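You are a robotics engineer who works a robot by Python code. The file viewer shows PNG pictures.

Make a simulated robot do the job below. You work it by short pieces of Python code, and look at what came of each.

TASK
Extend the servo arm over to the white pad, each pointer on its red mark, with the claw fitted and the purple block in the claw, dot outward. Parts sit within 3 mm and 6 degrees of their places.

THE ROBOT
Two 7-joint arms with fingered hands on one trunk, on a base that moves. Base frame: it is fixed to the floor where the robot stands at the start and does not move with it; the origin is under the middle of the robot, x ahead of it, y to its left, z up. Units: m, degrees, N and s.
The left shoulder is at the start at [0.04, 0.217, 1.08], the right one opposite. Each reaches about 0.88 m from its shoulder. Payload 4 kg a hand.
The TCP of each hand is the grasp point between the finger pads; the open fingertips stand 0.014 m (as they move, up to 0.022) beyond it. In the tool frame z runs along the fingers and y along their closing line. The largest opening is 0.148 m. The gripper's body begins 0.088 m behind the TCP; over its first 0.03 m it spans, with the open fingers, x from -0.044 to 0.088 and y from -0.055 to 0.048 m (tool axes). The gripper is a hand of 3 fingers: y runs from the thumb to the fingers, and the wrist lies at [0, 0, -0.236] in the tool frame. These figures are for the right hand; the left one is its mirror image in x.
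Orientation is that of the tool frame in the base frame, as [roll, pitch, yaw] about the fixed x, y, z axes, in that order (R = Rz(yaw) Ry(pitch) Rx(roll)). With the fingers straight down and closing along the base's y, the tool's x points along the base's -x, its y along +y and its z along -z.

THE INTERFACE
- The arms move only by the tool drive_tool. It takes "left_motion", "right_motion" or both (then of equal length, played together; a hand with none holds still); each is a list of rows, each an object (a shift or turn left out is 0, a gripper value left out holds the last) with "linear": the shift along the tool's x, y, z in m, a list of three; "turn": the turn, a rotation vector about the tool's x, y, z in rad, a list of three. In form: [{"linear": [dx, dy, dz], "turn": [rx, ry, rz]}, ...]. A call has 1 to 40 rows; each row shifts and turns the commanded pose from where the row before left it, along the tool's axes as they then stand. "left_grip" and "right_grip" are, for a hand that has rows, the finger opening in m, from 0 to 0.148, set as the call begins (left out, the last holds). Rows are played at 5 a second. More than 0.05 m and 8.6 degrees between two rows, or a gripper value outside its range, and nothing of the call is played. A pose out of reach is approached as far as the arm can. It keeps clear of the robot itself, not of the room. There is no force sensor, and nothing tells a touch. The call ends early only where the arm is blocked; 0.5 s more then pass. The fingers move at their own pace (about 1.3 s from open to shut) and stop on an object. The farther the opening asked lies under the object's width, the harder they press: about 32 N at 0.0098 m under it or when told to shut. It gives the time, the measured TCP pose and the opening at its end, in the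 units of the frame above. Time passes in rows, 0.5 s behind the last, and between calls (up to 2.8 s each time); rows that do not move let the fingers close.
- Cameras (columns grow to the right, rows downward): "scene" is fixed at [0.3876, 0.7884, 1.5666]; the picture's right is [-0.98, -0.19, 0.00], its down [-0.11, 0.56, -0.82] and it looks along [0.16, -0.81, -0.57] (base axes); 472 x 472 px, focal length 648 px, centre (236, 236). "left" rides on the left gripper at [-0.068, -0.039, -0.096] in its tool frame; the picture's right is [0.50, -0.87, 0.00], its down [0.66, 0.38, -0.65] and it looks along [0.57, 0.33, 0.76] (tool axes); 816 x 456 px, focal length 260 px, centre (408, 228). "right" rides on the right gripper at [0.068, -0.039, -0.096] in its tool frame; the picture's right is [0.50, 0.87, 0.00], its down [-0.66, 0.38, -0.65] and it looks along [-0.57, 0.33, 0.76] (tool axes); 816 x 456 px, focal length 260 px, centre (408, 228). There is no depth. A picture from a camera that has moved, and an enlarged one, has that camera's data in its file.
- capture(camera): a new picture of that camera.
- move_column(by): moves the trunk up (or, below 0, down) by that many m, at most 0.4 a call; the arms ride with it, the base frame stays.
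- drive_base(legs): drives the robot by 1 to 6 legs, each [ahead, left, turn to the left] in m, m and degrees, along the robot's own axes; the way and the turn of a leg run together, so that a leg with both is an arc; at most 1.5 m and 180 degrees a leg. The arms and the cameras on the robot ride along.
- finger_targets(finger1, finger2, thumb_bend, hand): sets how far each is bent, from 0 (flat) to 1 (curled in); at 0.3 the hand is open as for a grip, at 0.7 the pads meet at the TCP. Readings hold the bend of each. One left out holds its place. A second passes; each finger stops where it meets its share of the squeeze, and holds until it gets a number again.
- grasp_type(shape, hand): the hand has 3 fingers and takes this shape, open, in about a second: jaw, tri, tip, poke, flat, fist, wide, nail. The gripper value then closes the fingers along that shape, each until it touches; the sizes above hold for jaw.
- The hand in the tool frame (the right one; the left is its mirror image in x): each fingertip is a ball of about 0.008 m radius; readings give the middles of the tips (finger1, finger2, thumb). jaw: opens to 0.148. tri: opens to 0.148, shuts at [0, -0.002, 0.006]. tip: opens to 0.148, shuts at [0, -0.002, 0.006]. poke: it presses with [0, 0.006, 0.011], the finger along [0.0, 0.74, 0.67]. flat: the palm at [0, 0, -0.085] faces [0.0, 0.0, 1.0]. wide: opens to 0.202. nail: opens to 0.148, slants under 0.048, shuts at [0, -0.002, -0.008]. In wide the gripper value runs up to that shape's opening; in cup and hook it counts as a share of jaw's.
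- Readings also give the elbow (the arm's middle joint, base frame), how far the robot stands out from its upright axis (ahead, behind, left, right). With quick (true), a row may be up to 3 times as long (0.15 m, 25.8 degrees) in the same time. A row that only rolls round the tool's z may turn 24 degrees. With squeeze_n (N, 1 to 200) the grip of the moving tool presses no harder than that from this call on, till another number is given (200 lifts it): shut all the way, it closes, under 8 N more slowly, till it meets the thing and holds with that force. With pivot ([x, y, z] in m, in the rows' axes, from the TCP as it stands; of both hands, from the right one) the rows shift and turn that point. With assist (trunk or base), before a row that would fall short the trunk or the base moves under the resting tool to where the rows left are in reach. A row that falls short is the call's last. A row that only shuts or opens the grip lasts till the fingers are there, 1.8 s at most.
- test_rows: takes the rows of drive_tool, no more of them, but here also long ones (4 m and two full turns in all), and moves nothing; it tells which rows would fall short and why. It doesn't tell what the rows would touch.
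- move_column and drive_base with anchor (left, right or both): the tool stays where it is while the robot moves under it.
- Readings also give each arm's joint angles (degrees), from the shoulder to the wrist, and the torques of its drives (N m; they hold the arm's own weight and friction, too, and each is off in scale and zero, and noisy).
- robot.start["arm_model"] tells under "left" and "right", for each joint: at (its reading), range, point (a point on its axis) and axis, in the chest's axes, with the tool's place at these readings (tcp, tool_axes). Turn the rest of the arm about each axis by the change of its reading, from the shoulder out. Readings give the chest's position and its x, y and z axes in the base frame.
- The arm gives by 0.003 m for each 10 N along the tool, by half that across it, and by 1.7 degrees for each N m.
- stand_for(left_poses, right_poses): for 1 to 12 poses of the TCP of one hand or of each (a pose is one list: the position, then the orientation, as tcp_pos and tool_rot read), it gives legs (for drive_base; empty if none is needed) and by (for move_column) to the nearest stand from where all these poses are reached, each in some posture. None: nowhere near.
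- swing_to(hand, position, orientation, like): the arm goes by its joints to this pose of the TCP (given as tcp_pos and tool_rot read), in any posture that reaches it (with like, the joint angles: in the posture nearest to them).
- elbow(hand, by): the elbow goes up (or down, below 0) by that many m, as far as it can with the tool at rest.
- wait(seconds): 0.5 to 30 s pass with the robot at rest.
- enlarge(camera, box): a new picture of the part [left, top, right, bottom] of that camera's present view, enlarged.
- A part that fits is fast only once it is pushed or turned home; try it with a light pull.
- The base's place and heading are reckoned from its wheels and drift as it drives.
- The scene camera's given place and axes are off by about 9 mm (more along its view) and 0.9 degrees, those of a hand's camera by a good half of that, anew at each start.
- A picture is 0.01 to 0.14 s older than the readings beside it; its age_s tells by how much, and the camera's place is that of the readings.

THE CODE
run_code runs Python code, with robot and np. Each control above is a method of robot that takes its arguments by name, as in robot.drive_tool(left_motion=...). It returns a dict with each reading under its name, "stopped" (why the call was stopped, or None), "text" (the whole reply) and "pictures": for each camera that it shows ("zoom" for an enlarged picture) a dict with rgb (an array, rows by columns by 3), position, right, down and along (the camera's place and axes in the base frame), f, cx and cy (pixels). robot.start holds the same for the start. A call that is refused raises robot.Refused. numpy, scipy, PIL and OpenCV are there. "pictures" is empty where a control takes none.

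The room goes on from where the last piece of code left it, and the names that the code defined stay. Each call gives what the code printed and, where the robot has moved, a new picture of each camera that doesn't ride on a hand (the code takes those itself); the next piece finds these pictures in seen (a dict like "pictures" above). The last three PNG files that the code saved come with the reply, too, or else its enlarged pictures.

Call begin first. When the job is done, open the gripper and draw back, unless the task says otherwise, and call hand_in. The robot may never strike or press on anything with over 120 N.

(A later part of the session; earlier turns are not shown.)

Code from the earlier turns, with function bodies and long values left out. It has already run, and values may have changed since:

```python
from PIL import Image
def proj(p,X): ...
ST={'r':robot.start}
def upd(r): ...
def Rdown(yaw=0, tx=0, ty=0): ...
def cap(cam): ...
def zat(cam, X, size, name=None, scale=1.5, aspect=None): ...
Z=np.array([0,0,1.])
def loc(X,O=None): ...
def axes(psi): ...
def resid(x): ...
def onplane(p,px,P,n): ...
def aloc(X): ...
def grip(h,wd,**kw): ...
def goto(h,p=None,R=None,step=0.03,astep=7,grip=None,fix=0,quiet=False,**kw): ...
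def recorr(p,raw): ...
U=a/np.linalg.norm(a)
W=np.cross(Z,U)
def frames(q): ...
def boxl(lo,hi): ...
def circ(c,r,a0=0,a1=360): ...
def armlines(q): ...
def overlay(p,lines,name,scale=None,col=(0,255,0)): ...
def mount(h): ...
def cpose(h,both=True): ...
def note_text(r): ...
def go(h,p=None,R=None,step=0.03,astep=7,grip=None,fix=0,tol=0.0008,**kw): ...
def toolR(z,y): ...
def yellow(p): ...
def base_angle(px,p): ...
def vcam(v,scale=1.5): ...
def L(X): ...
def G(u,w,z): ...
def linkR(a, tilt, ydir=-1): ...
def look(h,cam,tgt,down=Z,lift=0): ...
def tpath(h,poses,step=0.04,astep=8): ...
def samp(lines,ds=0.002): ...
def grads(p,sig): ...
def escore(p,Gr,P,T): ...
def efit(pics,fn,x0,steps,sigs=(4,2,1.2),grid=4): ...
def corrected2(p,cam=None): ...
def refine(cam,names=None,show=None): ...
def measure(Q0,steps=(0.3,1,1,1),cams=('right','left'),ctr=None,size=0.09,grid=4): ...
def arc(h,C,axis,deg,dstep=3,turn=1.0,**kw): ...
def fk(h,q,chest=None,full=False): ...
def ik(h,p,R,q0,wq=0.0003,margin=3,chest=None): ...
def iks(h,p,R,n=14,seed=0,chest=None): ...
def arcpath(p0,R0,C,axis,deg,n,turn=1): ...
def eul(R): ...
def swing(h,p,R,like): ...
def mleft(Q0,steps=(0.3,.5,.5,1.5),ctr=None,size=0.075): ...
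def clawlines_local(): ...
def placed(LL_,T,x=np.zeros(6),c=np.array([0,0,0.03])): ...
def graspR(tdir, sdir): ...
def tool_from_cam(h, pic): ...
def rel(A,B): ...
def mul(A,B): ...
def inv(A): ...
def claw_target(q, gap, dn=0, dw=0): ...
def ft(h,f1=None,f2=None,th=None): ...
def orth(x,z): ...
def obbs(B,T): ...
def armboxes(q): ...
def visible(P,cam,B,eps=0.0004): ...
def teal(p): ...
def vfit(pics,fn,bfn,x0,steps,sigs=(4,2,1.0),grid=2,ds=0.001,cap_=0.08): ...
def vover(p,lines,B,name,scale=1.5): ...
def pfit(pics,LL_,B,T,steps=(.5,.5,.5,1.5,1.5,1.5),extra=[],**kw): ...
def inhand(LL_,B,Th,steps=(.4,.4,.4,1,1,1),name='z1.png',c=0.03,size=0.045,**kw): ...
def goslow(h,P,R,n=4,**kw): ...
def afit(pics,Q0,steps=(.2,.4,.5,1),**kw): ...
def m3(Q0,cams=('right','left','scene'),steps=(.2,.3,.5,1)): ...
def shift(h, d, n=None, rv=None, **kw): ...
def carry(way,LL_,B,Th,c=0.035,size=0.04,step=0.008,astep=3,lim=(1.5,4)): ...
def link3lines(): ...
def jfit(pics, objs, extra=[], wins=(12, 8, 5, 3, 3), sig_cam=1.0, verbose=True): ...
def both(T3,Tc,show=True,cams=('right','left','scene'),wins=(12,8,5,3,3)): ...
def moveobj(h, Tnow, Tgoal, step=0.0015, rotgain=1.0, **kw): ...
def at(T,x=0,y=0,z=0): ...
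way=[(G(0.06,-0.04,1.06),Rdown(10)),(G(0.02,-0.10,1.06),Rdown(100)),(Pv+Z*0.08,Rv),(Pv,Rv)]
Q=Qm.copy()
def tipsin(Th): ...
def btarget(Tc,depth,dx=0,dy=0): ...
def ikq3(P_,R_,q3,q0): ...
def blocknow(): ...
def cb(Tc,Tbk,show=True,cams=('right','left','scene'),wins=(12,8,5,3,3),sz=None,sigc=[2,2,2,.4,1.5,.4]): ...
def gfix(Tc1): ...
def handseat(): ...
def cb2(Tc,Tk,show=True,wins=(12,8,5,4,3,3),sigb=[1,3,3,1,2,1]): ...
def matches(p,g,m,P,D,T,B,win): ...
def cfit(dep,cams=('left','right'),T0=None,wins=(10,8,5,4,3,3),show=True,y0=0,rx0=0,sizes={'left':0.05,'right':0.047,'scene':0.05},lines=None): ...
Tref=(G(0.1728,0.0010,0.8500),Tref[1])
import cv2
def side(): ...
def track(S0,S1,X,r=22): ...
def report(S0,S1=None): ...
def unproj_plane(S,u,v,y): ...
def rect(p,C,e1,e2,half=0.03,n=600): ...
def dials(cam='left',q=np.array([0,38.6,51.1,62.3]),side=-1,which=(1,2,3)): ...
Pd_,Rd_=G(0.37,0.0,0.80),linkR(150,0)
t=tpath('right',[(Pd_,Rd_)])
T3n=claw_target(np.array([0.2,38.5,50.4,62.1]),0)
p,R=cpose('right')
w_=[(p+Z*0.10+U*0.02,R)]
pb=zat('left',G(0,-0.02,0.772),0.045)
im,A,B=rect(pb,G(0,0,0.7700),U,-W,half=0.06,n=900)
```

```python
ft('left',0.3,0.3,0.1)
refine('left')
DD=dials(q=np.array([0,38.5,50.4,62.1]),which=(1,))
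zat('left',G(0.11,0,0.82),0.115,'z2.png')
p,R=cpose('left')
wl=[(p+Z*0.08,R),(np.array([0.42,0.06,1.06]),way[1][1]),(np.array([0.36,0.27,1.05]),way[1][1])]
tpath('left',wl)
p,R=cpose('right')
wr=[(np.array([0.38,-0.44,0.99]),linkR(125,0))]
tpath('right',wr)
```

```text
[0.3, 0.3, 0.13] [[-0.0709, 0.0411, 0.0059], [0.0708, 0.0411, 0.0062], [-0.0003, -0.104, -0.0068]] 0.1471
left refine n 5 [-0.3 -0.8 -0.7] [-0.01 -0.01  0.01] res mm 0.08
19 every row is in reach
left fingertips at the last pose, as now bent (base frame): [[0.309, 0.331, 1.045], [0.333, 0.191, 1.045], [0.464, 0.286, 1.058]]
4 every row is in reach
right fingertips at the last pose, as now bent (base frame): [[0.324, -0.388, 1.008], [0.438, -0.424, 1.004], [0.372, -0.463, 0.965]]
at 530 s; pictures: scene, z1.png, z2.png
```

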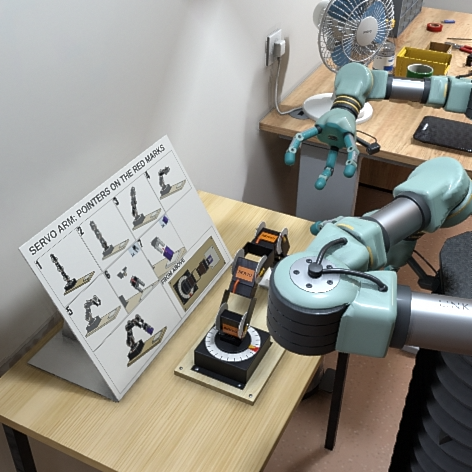

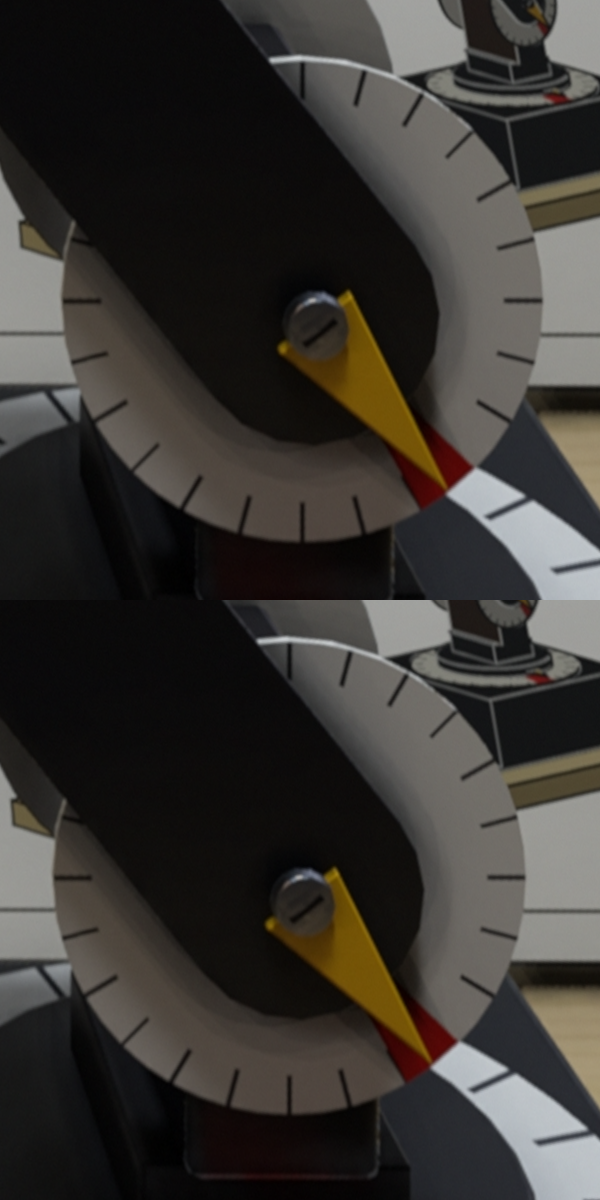

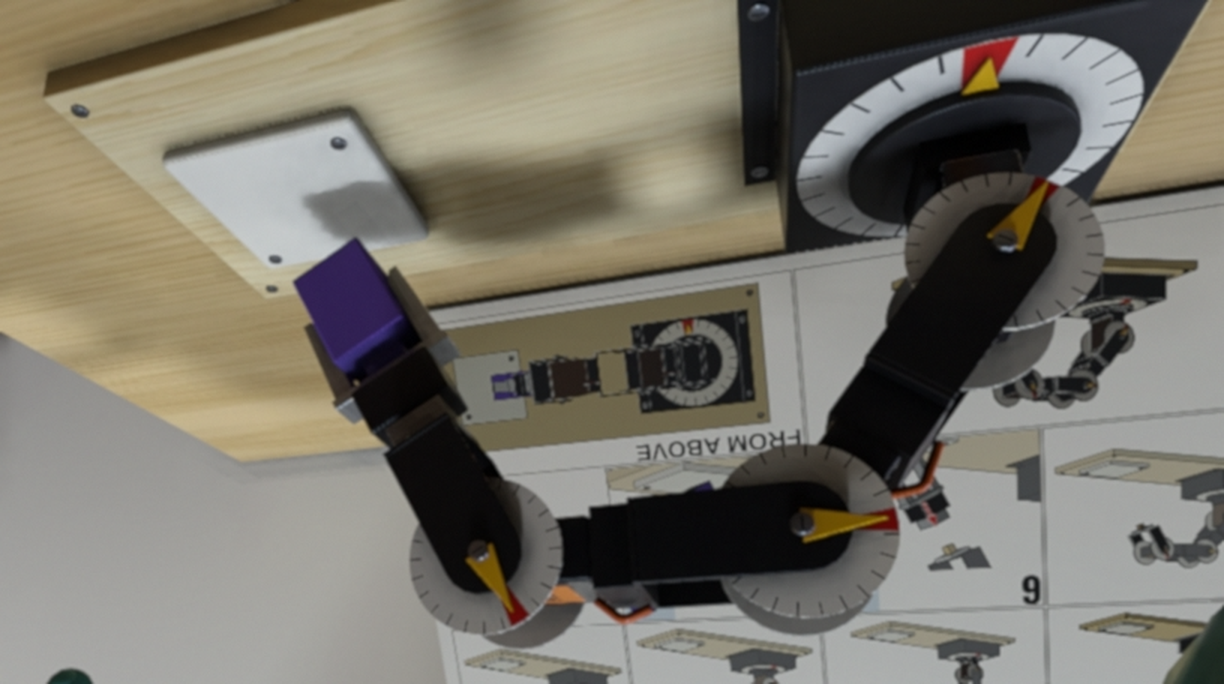

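```python
ft('left',0.4,0.4,0.4)
for P_,R_ in wl:
    r=go('left',P_,R_,step=0.025,astep=6)
    if r['stopped']: break
go('right',*wr[0],step=0.025,astep=6)
upd(robot.grasp_type(shape='jaw',hand='left')); upd(robot.grasp_type(shape='jaw',hand='right'))
z0=zat('scene',G(0.11,0,0.82),0.14)
r=upd(robot.wait(seconds=8))
z1=zat('scene',G(0.11,0,0.82),0.14,'z2.png')
print('change in 8 s',[track(z0,z1,X,r=18).tolist() for X in (frames(Q)[3][0]-W*0.025,frames(Q)[2][0]-W*0.025)],r['left_width'],r['right_width'])
a=robot.start['pictures']['scene']['rgb']; b=cap('scene')['rgb']
Image.fromarray(np.hstack([a,b])).resize((1888,944),Image.LANCZOS).save('z1.png')
```

```text
[0.37, 0.35, 0.31] [[-0.06, 0.0347, 0.0065], [0.0625, 0.0356, 0.0063], [0.0003, -0.0854, 0.0028]] 0.1205
left at [ 0.359  -0.0706  0.9903] err mm [-4.  -0.7  1.2] deg [-0.01  0.08  0.02] w 0.0965
left at [0.4222 0.0581 1.0599] err mm [ 2.2 -1.9 -0.1] deg [ 0.2   0.07 -0.41] w 0.0953
left at [0.3604 0.2696 1.0514] err mm [ 0.4 -0.4  1.4] deg [ 0.17 -0.15  0.05] w 0.0953
right at [ 0.3777 -0.4403  0.9918] err mm [-2.3 -0.3  1.8] deg [ 0.22  0.12 -0.31] w 0.0844
change in 8 s [[0.08, 0.06], [0.24, 0.08]] 0.1472 0.1477
at 550 s; pictures: scene, z2.png, z1.png
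```

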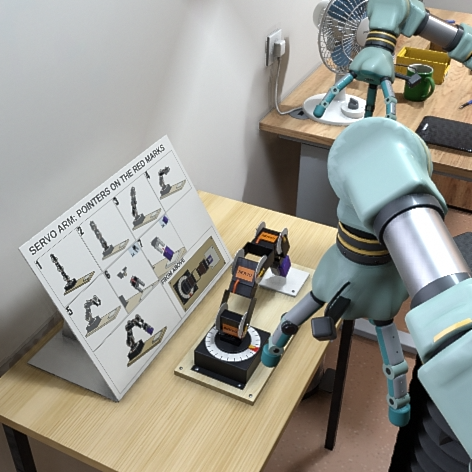

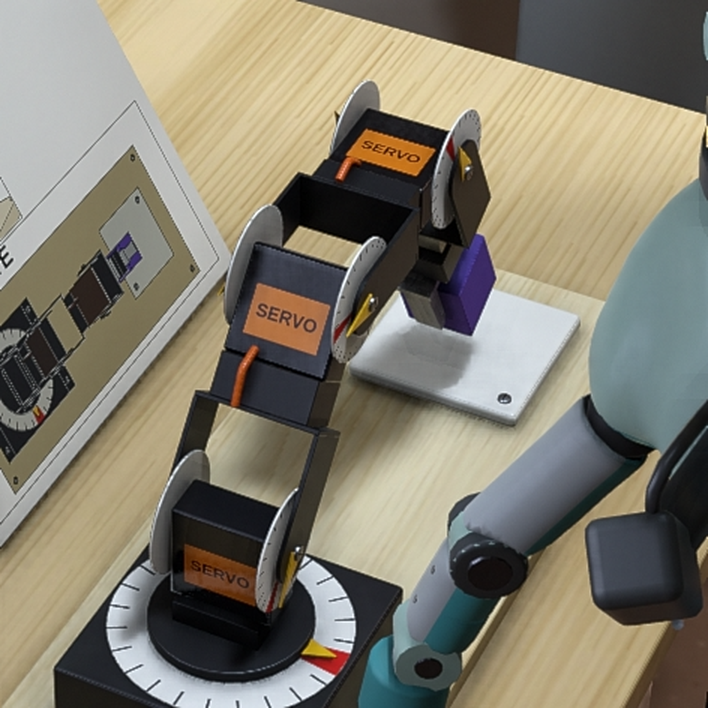

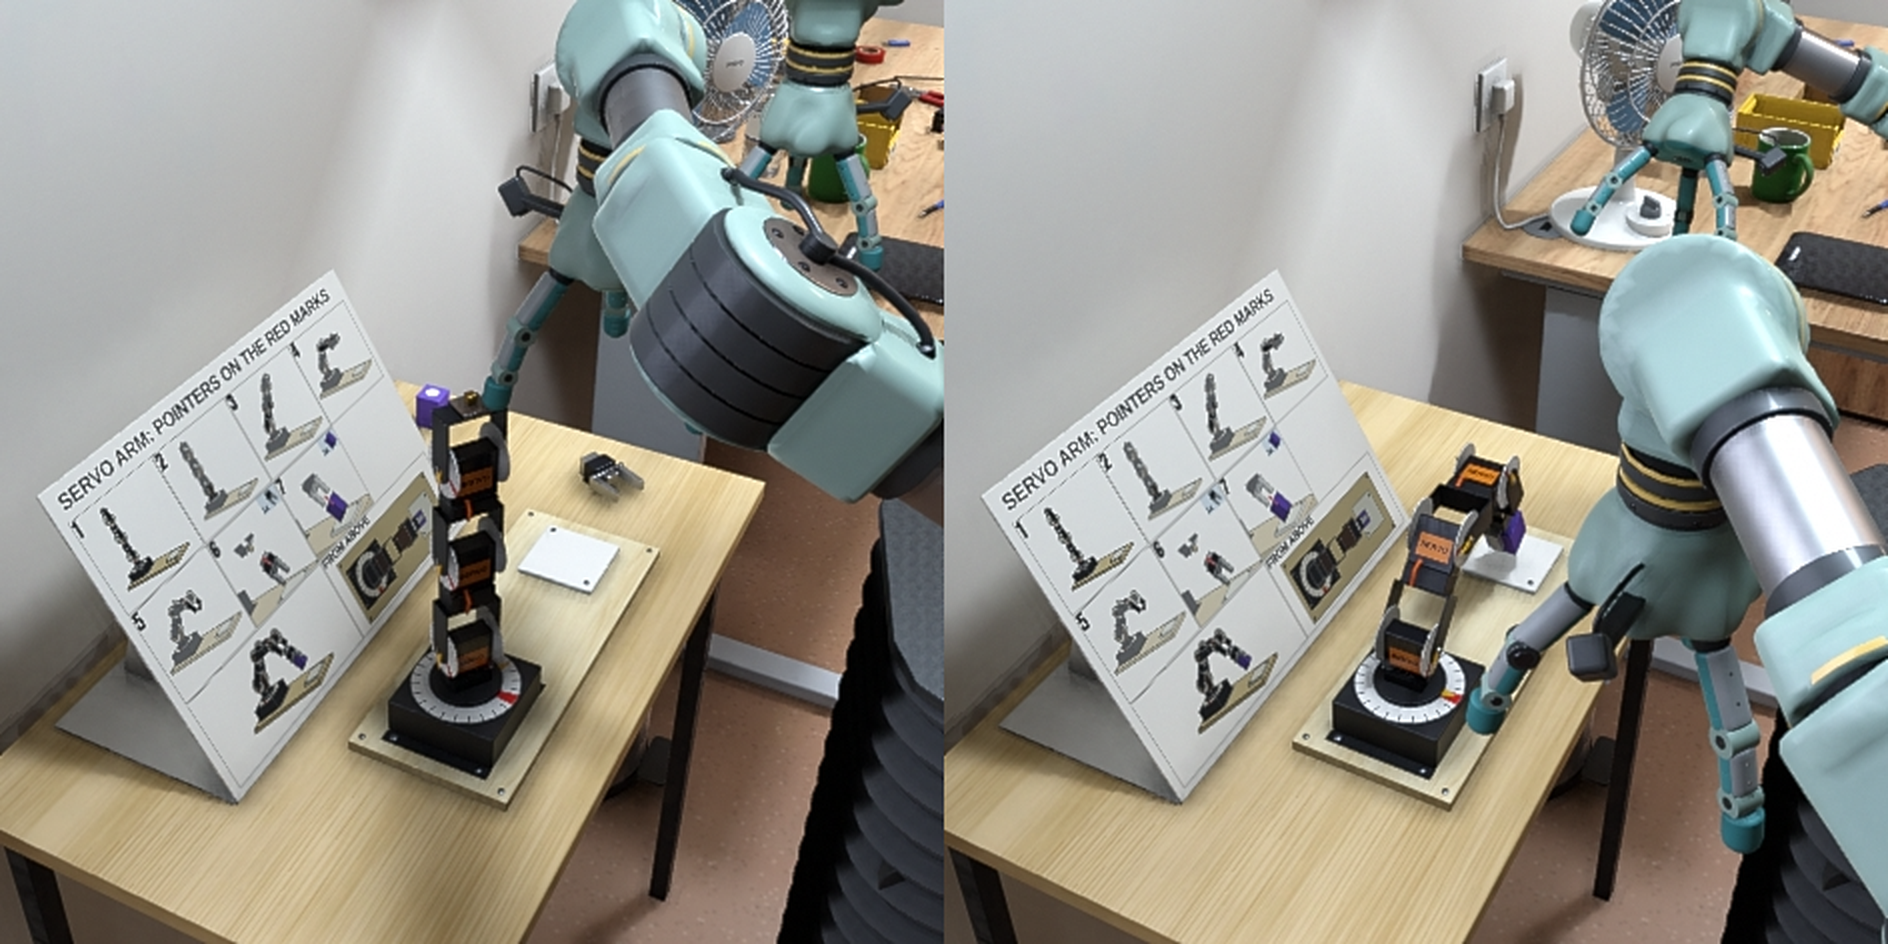

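Request:
hand_in()

```text
Handed in.
```

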